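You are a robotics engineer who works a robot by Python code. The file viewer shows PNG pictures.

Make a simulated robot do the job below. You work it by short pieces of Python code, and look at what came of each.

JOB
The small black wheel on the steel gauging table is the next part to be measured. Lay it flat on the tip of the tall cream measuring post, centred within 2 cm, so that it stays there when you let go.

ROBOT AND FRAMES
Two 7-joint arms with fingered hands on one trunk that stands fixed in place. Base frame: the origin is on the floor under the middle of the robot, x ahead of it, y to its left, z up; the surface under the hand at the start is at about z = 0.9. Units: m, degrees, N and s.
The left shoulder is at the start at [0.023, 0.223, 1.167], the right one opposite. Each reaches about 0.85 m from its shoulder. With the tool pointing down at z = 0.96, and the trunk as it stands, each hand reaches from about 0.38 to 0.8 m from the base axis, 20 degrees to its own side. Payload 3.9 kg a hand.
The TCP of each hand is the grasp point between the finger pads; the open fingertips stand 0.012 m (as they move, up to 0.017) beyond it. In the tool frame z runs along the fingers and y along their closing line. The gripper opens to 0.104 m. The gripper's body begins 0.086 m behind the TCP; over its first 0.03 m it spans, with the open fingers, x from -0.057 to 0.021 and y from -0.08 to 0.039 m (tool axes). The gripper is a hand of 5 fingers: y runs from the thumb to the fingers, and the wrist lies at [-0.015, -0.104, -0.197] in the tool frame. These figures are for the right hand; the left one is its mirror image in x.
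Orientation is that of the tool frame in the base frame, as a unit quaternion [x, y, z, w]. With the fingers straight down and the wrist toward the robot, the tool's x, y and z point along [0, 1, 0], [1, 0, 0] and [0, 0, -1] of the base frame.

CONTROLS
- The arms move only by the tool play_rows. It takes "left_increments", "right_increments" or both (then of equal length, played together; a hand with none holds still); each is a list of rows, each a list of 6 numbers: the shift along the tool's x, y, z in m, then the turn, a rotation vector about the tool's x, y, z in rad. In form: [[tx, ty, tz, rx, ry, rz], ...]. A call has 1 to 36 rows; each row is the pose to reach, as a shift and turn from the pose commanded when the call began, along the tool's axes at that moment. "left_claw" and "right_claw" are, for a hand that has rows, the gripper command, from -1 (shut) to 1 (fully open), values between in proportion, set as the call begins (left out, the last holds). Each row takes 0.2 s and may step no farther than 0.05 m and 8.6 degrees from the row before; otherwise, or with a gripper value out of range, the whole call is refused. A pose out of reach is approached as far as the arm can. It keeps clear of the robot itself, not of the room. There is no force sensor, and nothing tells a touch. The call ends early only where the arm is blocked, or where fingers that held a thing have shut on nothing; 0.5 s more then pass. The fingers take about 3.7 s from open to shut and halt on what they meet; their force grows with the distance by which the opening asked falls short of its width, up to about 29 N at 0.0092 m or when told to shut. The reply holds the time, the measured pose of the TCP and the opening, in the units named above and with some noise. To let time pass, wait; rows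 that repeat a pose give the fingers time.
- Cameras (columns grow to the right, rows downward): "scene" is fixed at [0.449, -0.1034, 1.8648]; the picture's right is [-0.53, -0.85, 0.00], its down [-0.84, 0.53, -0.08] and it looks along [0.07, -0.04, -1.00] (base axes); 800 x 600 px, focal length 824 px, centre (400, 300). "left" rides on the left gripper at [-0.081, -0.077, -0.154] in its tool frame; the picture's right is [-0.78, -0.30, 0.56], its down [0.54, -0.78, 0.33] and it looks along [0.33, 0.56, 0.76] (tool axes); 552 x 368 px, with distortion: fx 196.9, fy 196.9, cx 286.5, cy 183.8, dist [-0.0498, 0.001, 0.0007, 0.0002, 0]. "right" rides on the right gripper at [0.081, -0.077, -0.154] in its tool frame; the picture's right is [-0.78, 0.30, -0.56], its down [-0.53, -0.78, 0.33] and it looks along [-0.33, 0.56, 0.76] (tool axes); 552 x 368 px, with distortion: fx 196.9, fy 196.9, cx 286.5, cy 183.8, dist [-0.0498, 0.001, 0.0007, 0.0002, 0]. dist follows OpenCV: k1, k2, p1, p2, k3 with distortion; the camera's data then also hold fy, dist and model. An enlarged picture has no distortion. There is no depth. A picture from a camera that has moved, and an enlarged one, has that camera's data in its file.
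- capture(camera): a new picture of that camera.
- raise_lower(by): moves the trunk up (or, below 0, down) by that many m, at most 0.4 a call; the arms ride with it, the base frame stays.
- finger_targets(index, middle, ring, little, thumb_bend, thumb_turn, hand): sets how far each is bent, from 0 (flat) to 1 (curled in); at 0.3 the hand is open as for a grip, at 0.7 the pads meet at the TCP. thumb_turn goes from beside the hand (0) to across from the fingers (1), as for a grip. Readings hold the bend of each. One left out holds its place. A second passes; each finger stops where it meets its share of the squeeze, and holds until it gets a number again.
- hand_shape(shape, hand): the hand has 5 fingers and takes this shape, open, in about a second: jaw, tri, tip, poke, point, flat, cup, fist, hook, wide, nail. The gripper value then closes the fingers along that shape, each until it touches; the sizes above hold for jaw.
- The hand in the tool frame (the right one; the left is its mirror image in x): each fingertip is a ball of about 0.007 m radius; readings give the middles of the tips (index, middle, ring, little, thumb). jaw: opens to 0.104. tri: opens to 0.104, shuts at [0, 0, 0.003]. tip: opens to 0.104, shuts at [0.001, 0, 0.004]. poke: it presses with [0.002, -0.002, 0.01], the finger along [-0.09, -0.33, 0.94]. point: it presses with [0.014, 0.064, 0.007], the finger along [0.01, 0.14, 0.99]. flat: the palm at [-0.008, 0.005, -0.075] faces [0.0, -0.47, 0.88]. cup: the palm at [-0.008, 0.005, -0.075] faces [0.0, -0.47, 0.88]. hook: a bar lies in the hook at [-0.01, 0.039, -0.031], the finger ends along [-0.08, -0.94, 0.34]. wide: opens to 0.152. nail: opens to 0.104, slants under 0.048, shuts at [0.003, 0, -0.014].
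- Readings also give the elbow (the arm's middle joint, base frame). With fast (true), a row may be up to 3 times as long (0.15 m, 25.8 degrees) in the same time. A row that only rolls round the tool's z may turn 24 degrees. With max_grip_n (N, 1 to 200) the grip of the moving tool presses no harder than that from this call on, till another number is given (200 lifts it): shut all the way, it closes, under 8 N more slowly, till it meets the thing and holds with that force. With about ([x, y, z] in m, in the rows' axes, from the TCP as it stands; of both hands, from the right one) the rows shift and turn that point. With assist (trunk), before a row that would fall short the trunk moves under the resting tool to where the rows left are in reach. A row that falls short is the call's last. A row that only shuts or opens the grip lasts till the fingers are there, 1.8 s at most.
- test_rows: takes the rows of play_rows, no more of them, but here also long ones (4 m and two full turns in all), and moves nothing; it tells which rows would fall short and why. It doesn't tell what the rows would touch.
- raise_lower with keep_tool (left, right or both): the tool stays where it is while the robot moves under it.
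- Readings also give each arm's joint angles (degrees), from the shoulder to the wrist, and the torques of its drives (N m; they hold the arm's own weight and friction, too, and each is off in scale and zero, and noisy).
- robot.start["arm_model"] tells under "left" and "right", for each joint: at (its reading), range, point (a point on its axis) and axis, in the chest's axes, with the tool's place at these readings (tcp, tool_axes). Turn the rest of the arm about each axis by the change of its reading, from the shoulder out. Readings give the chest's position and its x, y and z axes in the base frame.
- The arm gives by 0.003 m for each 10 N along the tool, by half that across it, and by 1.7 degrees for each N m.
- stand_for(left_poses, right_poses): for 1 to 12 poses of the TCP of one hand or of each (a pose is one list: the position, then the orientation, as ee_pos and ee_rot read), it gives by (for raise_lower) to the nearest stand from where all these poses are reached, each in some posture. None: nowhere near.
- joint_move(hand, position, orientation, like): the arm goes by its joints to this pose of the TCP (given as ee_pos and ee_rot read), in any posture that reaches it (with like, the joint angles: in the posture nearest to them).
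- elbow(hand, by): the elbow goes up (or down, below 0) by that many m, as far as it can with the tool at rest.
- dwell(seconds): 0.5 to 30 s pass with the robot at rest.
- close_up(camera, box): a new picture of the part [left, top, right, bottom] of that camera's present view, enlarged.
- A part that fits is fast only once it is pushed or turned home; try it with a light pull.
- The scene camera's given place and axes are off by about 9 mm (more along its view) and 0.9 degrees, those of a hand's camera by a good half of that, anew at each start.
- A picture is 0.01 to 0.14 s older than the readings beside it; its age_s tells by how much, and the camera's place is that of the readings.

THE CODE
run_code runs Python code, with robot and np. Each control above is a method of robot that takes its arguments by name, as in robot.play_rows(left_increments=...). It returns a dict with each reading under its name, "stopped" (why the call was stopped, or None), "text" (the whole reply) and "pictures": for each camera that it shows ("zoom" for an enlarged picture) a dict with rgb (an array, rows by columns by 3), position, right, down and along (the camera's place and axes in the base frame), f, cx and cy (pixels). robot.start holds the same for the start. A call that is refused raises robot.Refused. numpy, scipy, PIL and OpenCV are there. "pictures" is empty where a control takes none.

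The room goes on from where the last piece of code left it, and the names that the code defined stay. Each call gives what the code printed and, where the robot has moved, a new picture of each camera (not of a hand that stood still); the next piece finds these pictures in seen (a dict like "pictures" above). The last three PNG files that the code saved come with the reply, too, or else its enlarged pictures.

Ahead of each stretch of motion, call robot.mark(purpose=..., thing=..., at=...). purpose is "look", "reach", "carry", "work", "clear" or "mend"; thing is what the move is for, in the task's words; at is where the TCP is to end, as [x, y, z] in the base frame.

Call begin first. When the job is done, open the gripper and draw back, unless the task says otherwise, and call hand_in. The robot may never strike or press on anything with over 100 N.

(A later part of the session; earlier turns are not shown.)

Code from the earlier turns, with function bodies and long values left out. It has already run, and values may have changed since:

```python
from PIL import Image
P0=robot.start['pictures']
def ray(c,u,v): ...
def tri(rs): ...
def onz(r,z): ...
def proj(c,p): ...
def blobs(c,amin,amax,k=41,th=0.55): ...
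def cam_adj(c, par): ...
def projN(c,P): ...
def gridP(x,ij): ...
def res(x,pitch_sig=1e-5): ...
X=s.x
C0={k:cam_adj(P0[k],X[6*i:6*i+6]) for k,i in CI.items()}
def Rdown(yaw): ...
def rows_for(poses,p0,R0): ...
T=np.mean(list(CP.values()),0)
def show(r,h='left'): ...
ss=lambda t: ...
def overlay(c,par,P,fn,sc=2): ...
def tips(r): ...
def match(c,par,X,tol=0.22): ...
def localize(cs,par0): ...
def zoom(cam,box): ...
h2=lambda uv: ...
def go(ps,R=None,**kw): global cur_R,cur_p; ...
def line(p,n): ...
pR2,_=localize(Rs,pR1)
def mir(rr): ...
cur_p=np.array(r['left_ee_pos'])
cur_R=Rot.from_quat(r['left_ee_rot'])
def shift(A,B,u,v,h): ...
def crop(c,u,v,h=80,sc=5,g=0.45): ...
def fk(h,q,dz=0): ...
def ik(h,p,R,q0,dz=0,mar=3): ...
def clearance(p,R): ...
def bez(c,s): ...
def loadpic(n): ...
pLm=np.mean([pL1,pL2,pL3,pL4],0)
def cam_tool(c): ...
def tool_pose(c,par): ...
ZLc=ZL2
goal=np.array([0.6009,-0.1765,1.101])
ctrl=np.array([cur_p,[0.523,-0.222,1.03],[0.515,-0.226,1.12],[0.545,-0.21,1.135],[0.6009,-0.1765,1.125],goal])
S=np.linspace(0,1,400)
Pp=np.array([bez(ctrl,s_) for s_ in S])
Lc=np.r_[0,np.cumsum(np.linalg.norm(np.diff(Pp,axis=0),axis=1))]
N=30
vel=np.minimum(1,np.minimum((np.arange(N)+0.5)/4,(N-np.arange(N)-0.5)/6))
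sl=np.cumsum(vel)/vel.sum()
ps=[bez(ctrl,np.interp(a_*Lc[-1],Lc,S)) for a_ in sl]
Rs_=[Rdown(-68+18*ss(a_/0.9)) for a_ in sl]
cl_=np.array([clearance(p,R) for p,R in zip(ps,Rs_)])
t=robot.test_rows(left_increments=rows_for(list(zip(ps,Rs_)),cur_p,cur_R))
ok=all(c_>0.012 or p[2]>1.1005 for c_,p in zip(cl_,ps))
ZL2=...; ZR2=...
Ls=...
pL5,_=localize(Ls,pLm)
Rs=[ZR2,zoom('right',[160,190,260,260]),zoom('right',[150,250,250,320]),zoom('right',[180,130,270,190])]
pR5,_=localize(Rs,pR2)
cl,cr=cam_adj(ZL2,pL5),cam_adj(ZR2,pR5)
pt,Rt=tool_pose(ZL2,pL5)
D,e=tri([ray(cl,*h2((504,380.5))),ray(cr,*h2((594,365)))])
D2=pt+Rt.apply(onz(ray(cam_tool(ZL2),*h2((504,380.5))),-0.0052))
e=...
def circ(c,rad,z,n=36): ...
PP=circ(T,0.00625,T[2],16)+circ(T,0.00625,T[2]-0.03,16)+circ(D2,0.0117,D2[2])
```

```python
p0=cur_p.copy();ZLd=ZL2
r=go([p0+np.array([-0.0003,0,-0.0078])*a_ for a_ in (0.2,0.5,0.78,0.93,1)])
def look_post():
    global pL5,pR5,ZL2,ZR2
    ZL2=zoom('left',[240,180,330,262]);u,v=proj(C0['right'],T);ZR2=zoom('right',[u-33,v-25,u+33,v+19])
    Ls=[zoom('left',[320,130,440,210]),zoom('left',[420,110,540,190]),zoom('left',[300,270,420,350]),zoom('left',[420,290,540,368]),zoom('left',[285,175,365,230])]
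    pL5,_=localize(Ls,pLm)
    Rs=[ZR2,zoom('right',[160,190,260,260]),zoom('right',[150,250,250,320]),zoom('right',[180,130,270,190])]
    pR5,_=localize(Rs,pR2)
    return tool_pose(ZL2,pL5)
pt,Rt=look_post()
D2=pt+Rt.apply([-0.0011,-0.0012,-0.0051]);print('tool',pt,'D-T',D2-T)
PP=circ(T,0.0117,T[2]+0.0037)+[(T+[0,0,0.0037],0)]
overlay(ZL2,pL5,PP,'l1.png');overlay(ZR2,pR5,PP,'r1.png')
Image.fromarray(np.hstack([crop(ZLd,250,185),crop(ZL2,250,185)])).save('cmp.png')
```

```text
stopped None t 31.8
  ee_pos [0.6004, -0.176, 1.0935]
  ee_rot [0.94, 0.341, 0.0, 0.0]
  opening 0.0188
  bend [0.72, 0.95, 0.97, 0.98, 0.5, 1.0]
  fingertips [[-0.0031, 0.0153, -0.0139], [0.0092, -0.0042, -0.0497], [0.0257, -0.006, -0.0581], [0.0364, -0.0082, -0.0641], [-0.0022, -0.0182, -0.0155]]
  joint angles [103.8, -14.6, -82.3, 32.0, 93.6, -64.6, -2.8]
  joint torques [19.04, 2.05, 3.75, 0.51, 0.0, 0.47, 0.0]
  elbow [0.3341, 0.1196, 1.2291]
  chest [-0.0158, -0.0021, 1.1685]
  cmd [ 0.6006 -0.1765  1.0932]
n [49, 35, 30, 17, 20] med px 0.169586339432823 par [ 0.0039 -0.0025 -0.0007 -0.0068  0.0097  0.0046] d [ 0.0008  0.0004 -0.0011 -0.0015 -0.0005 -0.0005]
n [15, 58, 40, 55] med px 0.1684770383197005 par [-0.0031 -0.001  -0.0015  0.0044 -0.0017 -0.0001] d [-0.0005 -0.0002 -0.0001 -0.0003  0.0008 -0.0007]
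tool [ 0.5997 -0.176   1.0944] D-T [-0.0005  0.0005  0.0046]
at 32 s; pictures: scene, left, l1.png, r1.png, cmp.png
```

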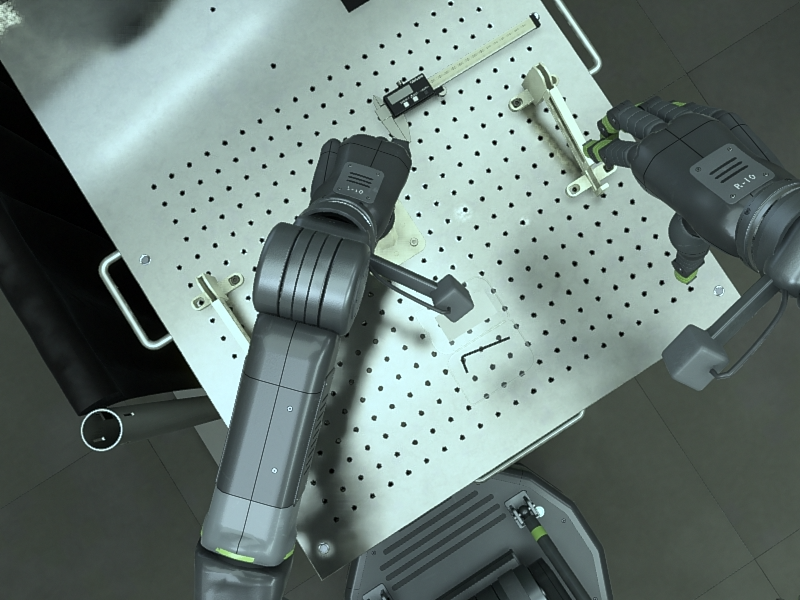

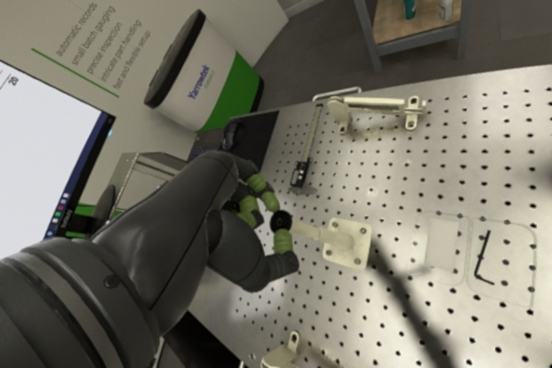

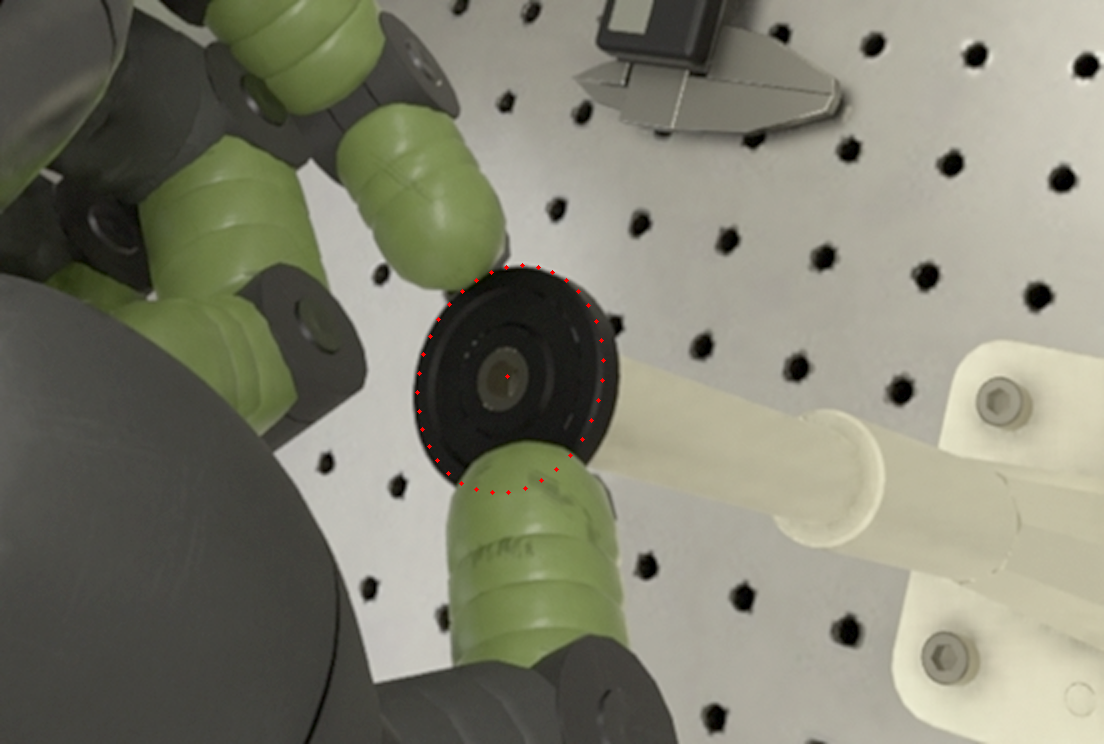

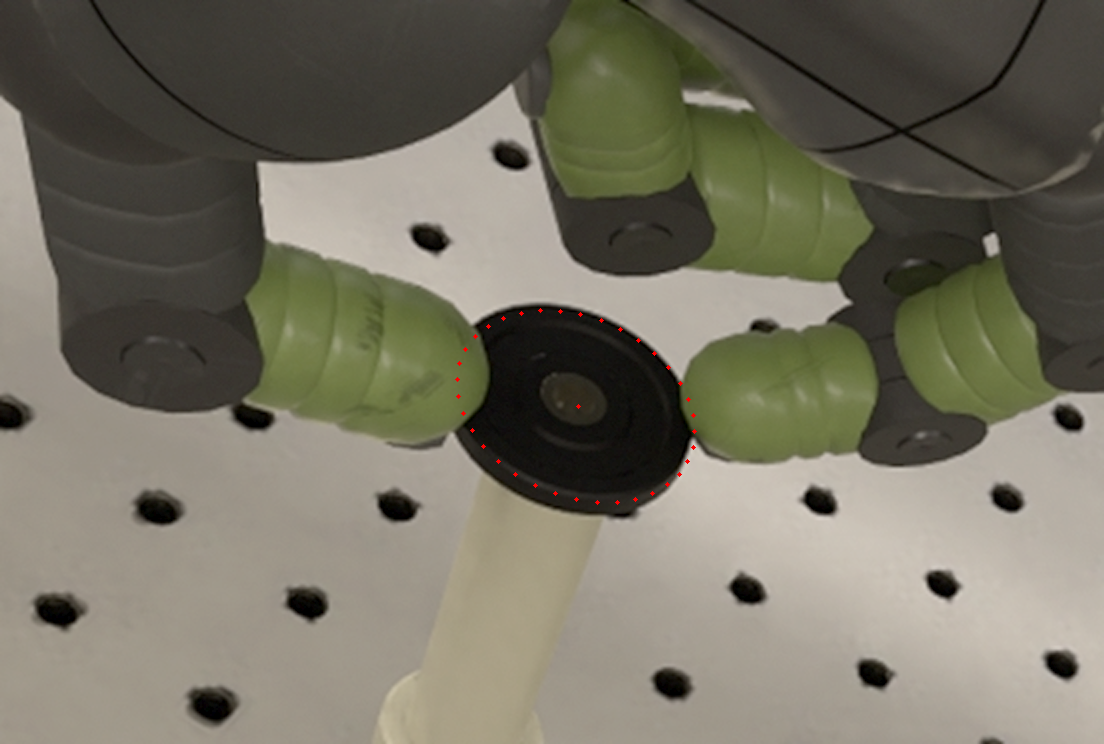

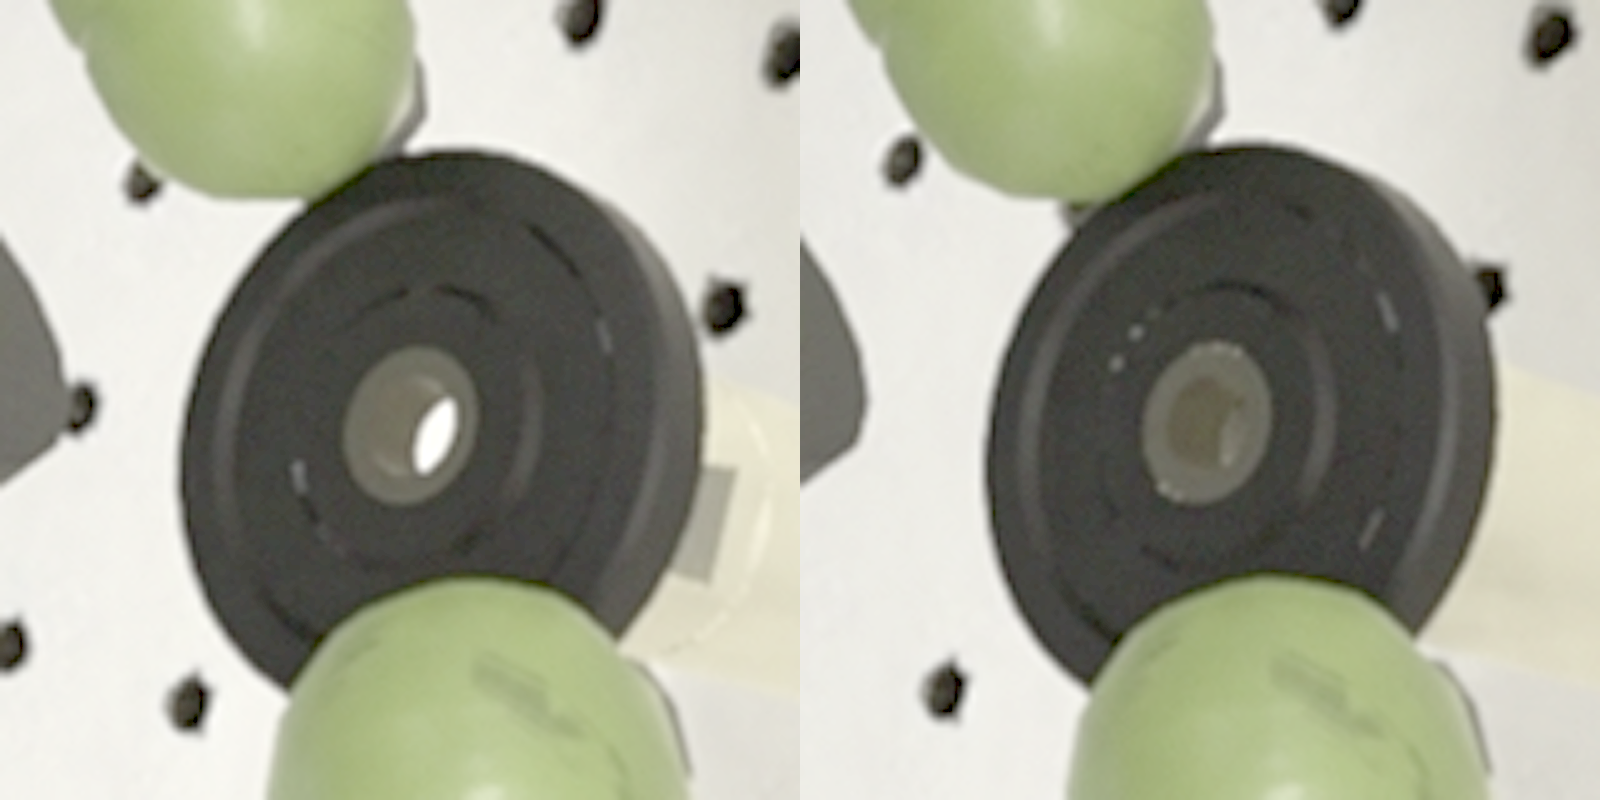

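```python
robot.mark(purpose='clear',thing='small black wheel',at=[0.52,-0.04,1.19])
p1=cur_p+[0,0,0.0006]
r=go([p1]*4,left_claw=2*0.044/0.104-1)
pt,Rt=look_post();print(pt)
overlay(ZL2,pL5,PP,'l1.png');overlay(ZR2,pR5,PP,'r1.png')
```

```text
stopped None t 33.5
  ee_pos [0.6013, -0.1762, 1.0941]
  ee_rot [0.94, 0.341, 0.0, 0.0]
  opening 0.0432
  bend [0.62, 0.93, 0.95, 0.96, 0.4, 1.0]
  fingertips [[-0.0006, 0.0284, -0.0124], [0.0089, -0.0045, -0.0472], [0.0252, -0.007, -0.0549], [0.0361, -0.0085, -0.0618], [-0.0008, -0.0298, -0.0135]]
  joint angles [103.8, -15.1, -82.2, 31.1, 93.7, -64.7, -3.3]
  joint torques [20.55, 1.94, 3.99, 0.44, 0.16, 0.77, 0.01]
  elbow [0.3283, 0.1192, 1.2291]
  chest [-0.0156, -0.0022, 1.1685]
  cmd [ 0.6006 -0.1765  1.0938]
n [49, 35, 29, 20, 21] med px 0.17747931065701295 par [ 0.0028 -0.0032 -0.0003 -0.0035  0.0095  0.0051] d [-0.0003 -0.0002 -0.0006  0.0018 -0.0006  0.0001]
n [15, 58, 40, 56] med px 0.1630391057692009 par [-0.0033 -0.0011 -0.0015  0.0043 -0.0016 -0.0002] d [-0.0006 -0.0003 -0.0001 -0.0003  0.001  -0.0008]
[ 0.6005 -0.1767  1.0941]
at 34 s; pictures: scene, left, l1.png, r1.png
```

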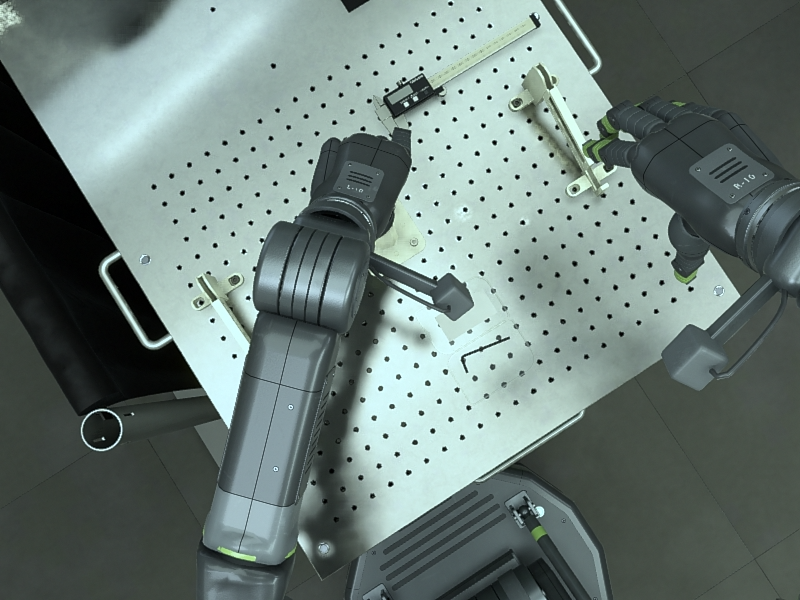

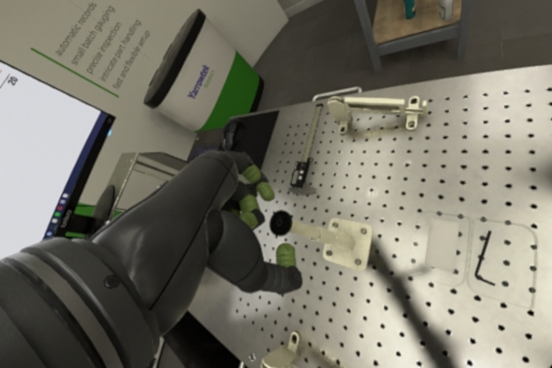

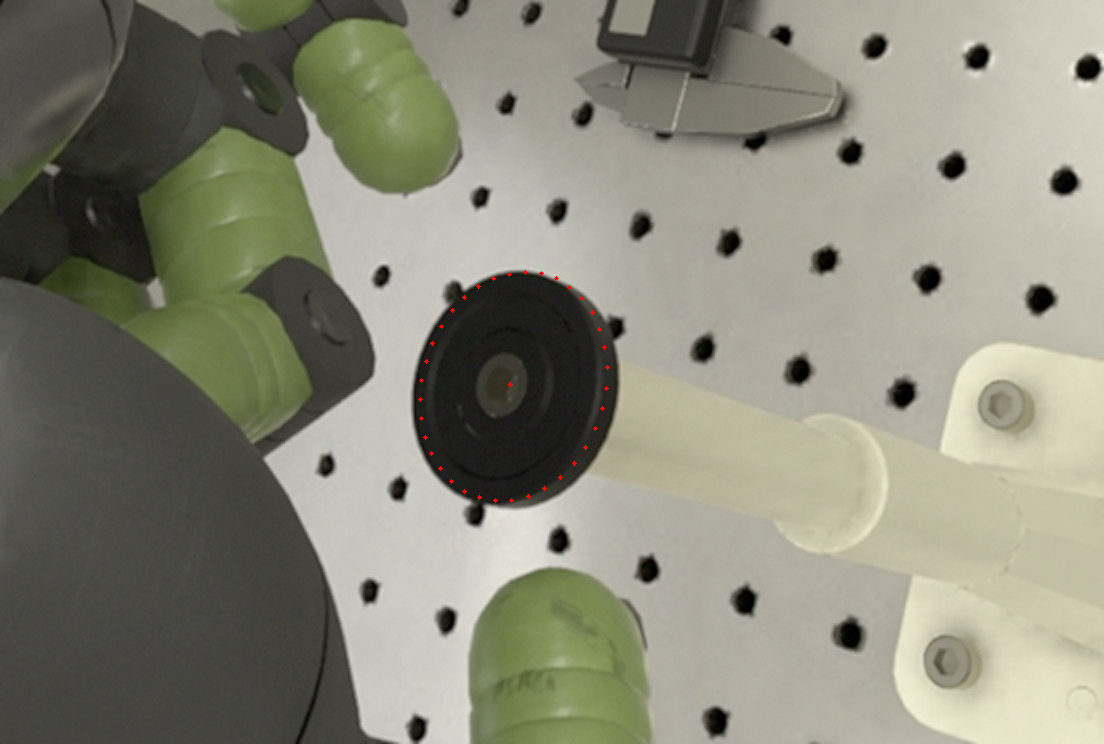

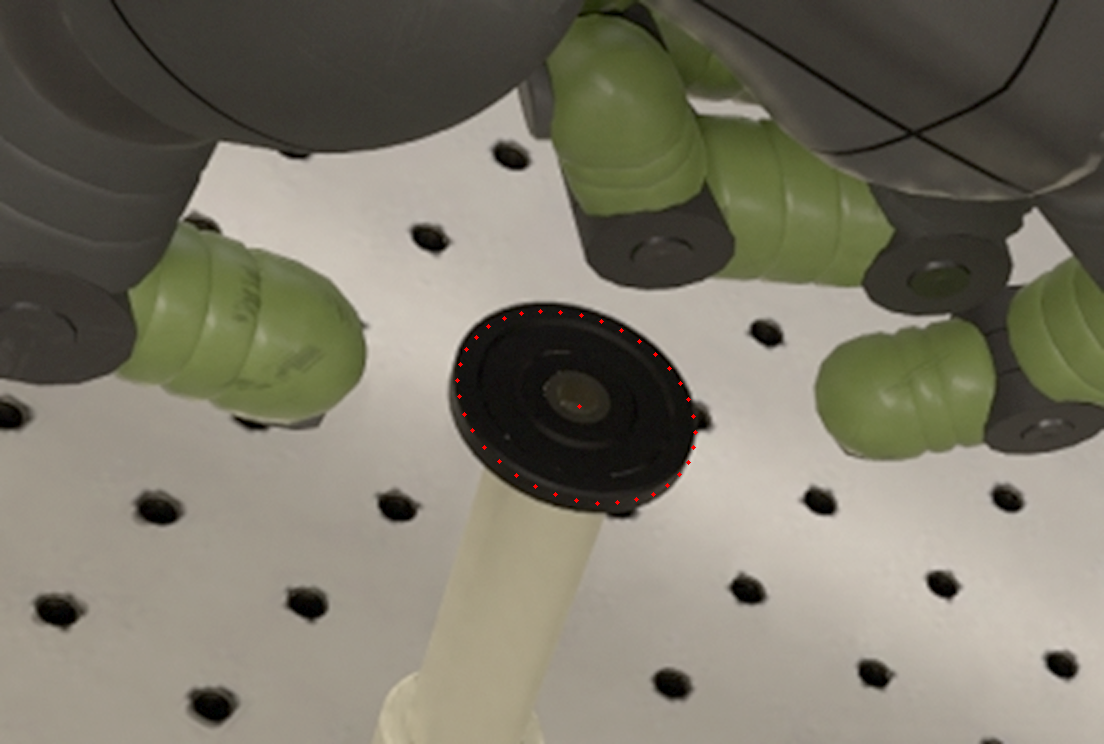

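```python
ZRrel=ZR2
end=np.array([0.52,-0.04,1.19])
ctrl=np.array([cur_p,cur_p+[0,0,0.04],cur_p+[-0.02,0.025,0.075],end])
N=12;ps=[bez(ctrl,ss(i/N)) for i in range(1,N+1)];Rs_=[Rdown(-50+20*ss((i/N-0.15)/0.85)) for i in range(1,N+1)]
print(np.array(ps)-cur_p)
t=robot.test_rows(left_increments=rows_for(list(zip(ps,Rs_)),cur_p,cur_R));print(t['text'])
if 'every row is in reach' in t['text']:
    r=go(ps,Rs_,left_claw=1)
    u,v=proj(C0['right'],T);ZR2=zoom('right',[u-33,v-25,u+33,v+19]);overlay(ZR2,pR5,PP,'r1.png')
    ZSe=zoom('scene',[352,180,412,225]);overlay(ZSe,X[:6],PP,'s1.png',sc=1)
    S1=robot.capture(camera='scene')['pictures']['scene']
    Image.fromarray(np.hstack([P0['scene']['rgb'],S1['rgb']])).save('cmp.png')
```

```text
[[-0.      0.      0.0024]
 [-0.0003  0.0004  0.0088]
 [-0.0015  0.0021  0.0184]
 [-0.0044  0.0061  0.0299]
 [-0.0096  0.0139  0.0425]
 [-0.0176  0.0264  0.0552]
 [-0.0284  0.0441  0.0669]
 [-0.0413  0.0661  0.0771]
 [-0.0551  0.0903  0.0853]
 [-0.0678  0.1131  0.0913]
 [-0.0771  0.13    0.0949]
 [-0.0806  0.1365  0.0962]]
every row is in reach
left fingertips at the last pose, as now bent (base frame): [[0.544, -0.055, 1.203], [0.521, -0.03, 1.237], [0.526, -0.014, 1.245], [0.531, -0.004, 1.252], [0.493, -0.025, 1.204]]
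stopped None t 36.4
  ee_pos [0.52, -0.04, 1.1887]
  ee_rot [0.867, 0.498, 0.0, 0.004]
  opening 0.1024
  bend [0.31, 0.93, 0.95, 0.96, 0.33, 0.97]
  fingertips [[-0.0002, 0.0572, 0.0032], [0.0089, -0.0045, -0.0472], [0.0252, -0.007, -0.0549], [0.0361, -0.0085, -0.0618], [-0.0008, -0.0594, 0.0012]]
  joint angles [118.2, 16.0, -86.7, 80.9, 90.3, -73.9, 38.9]
  joint torques [18.26, 0.69, 6.83, -1.78, -0.29, 0.51, -0.04]
  elbow [0.3101, 0.2957, 1.3077]
  chest [-0.0163, -0.0021, 1.1688]
  cmd [ 0.52 -0.04  1.19]
at 36 s; pictures: scene, left, r1.png, s1.png, cmp.png
```

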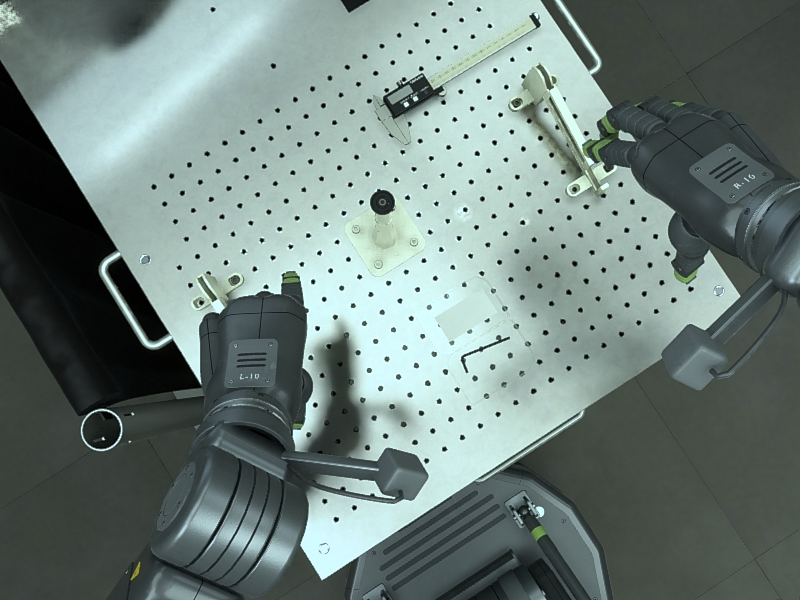

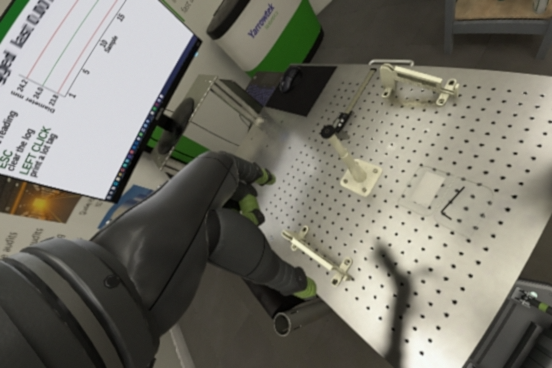

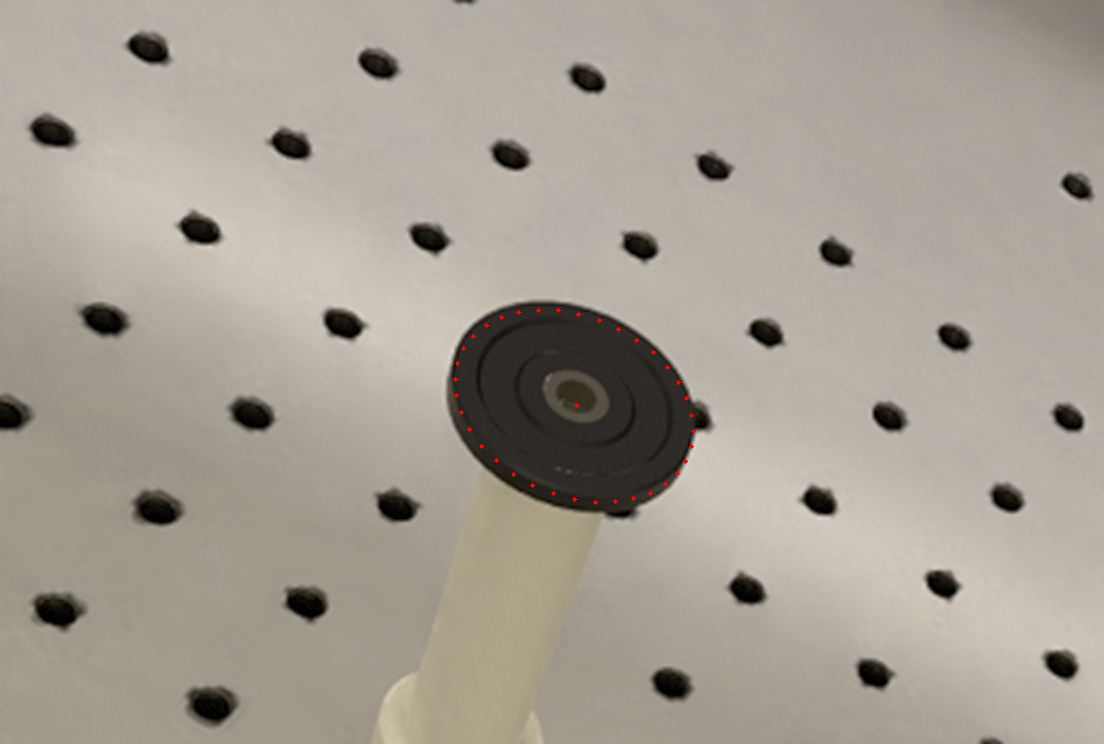

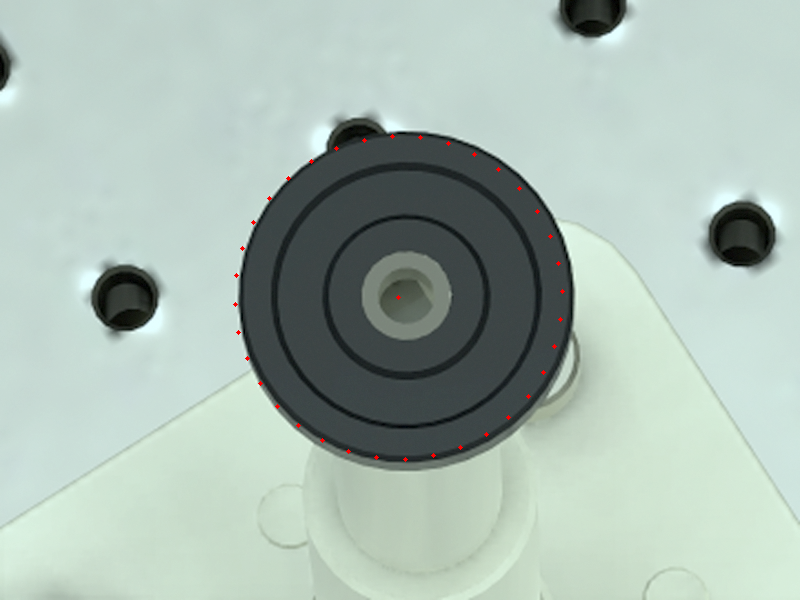

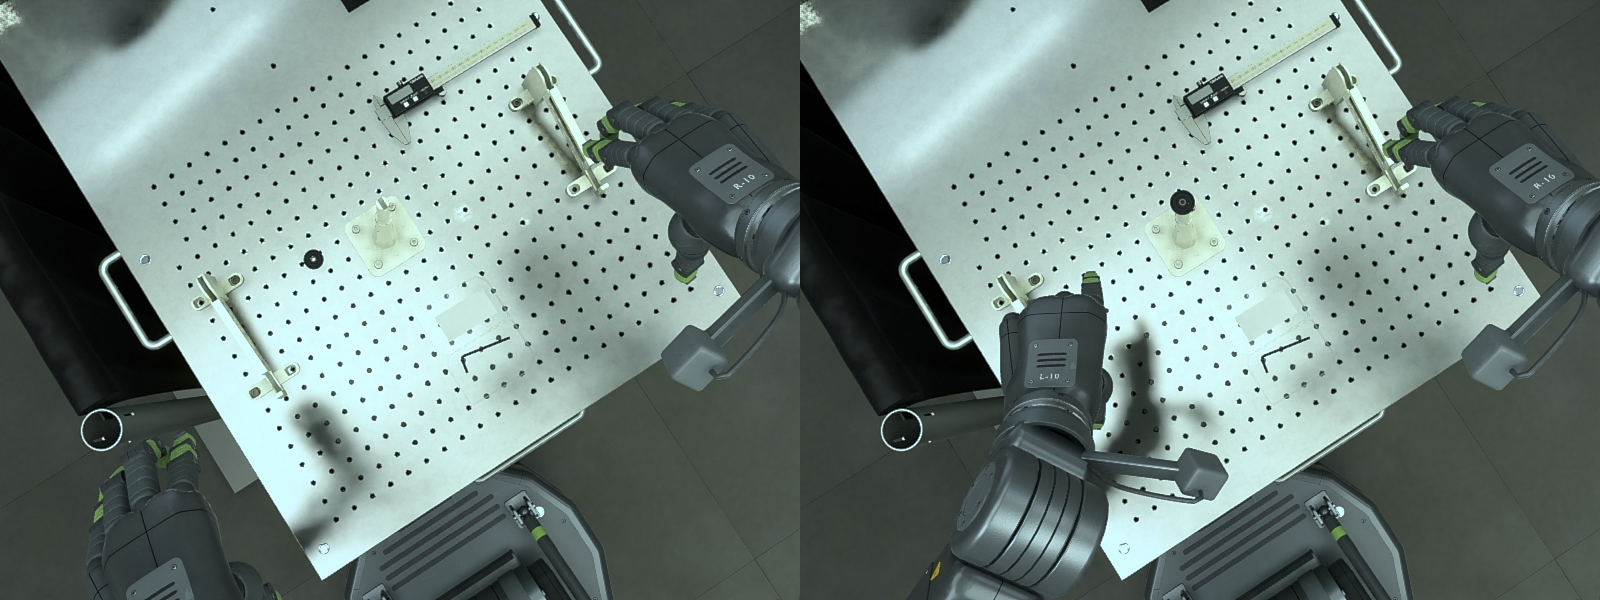

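Request:
hand_in()

```text
Handed in.
```

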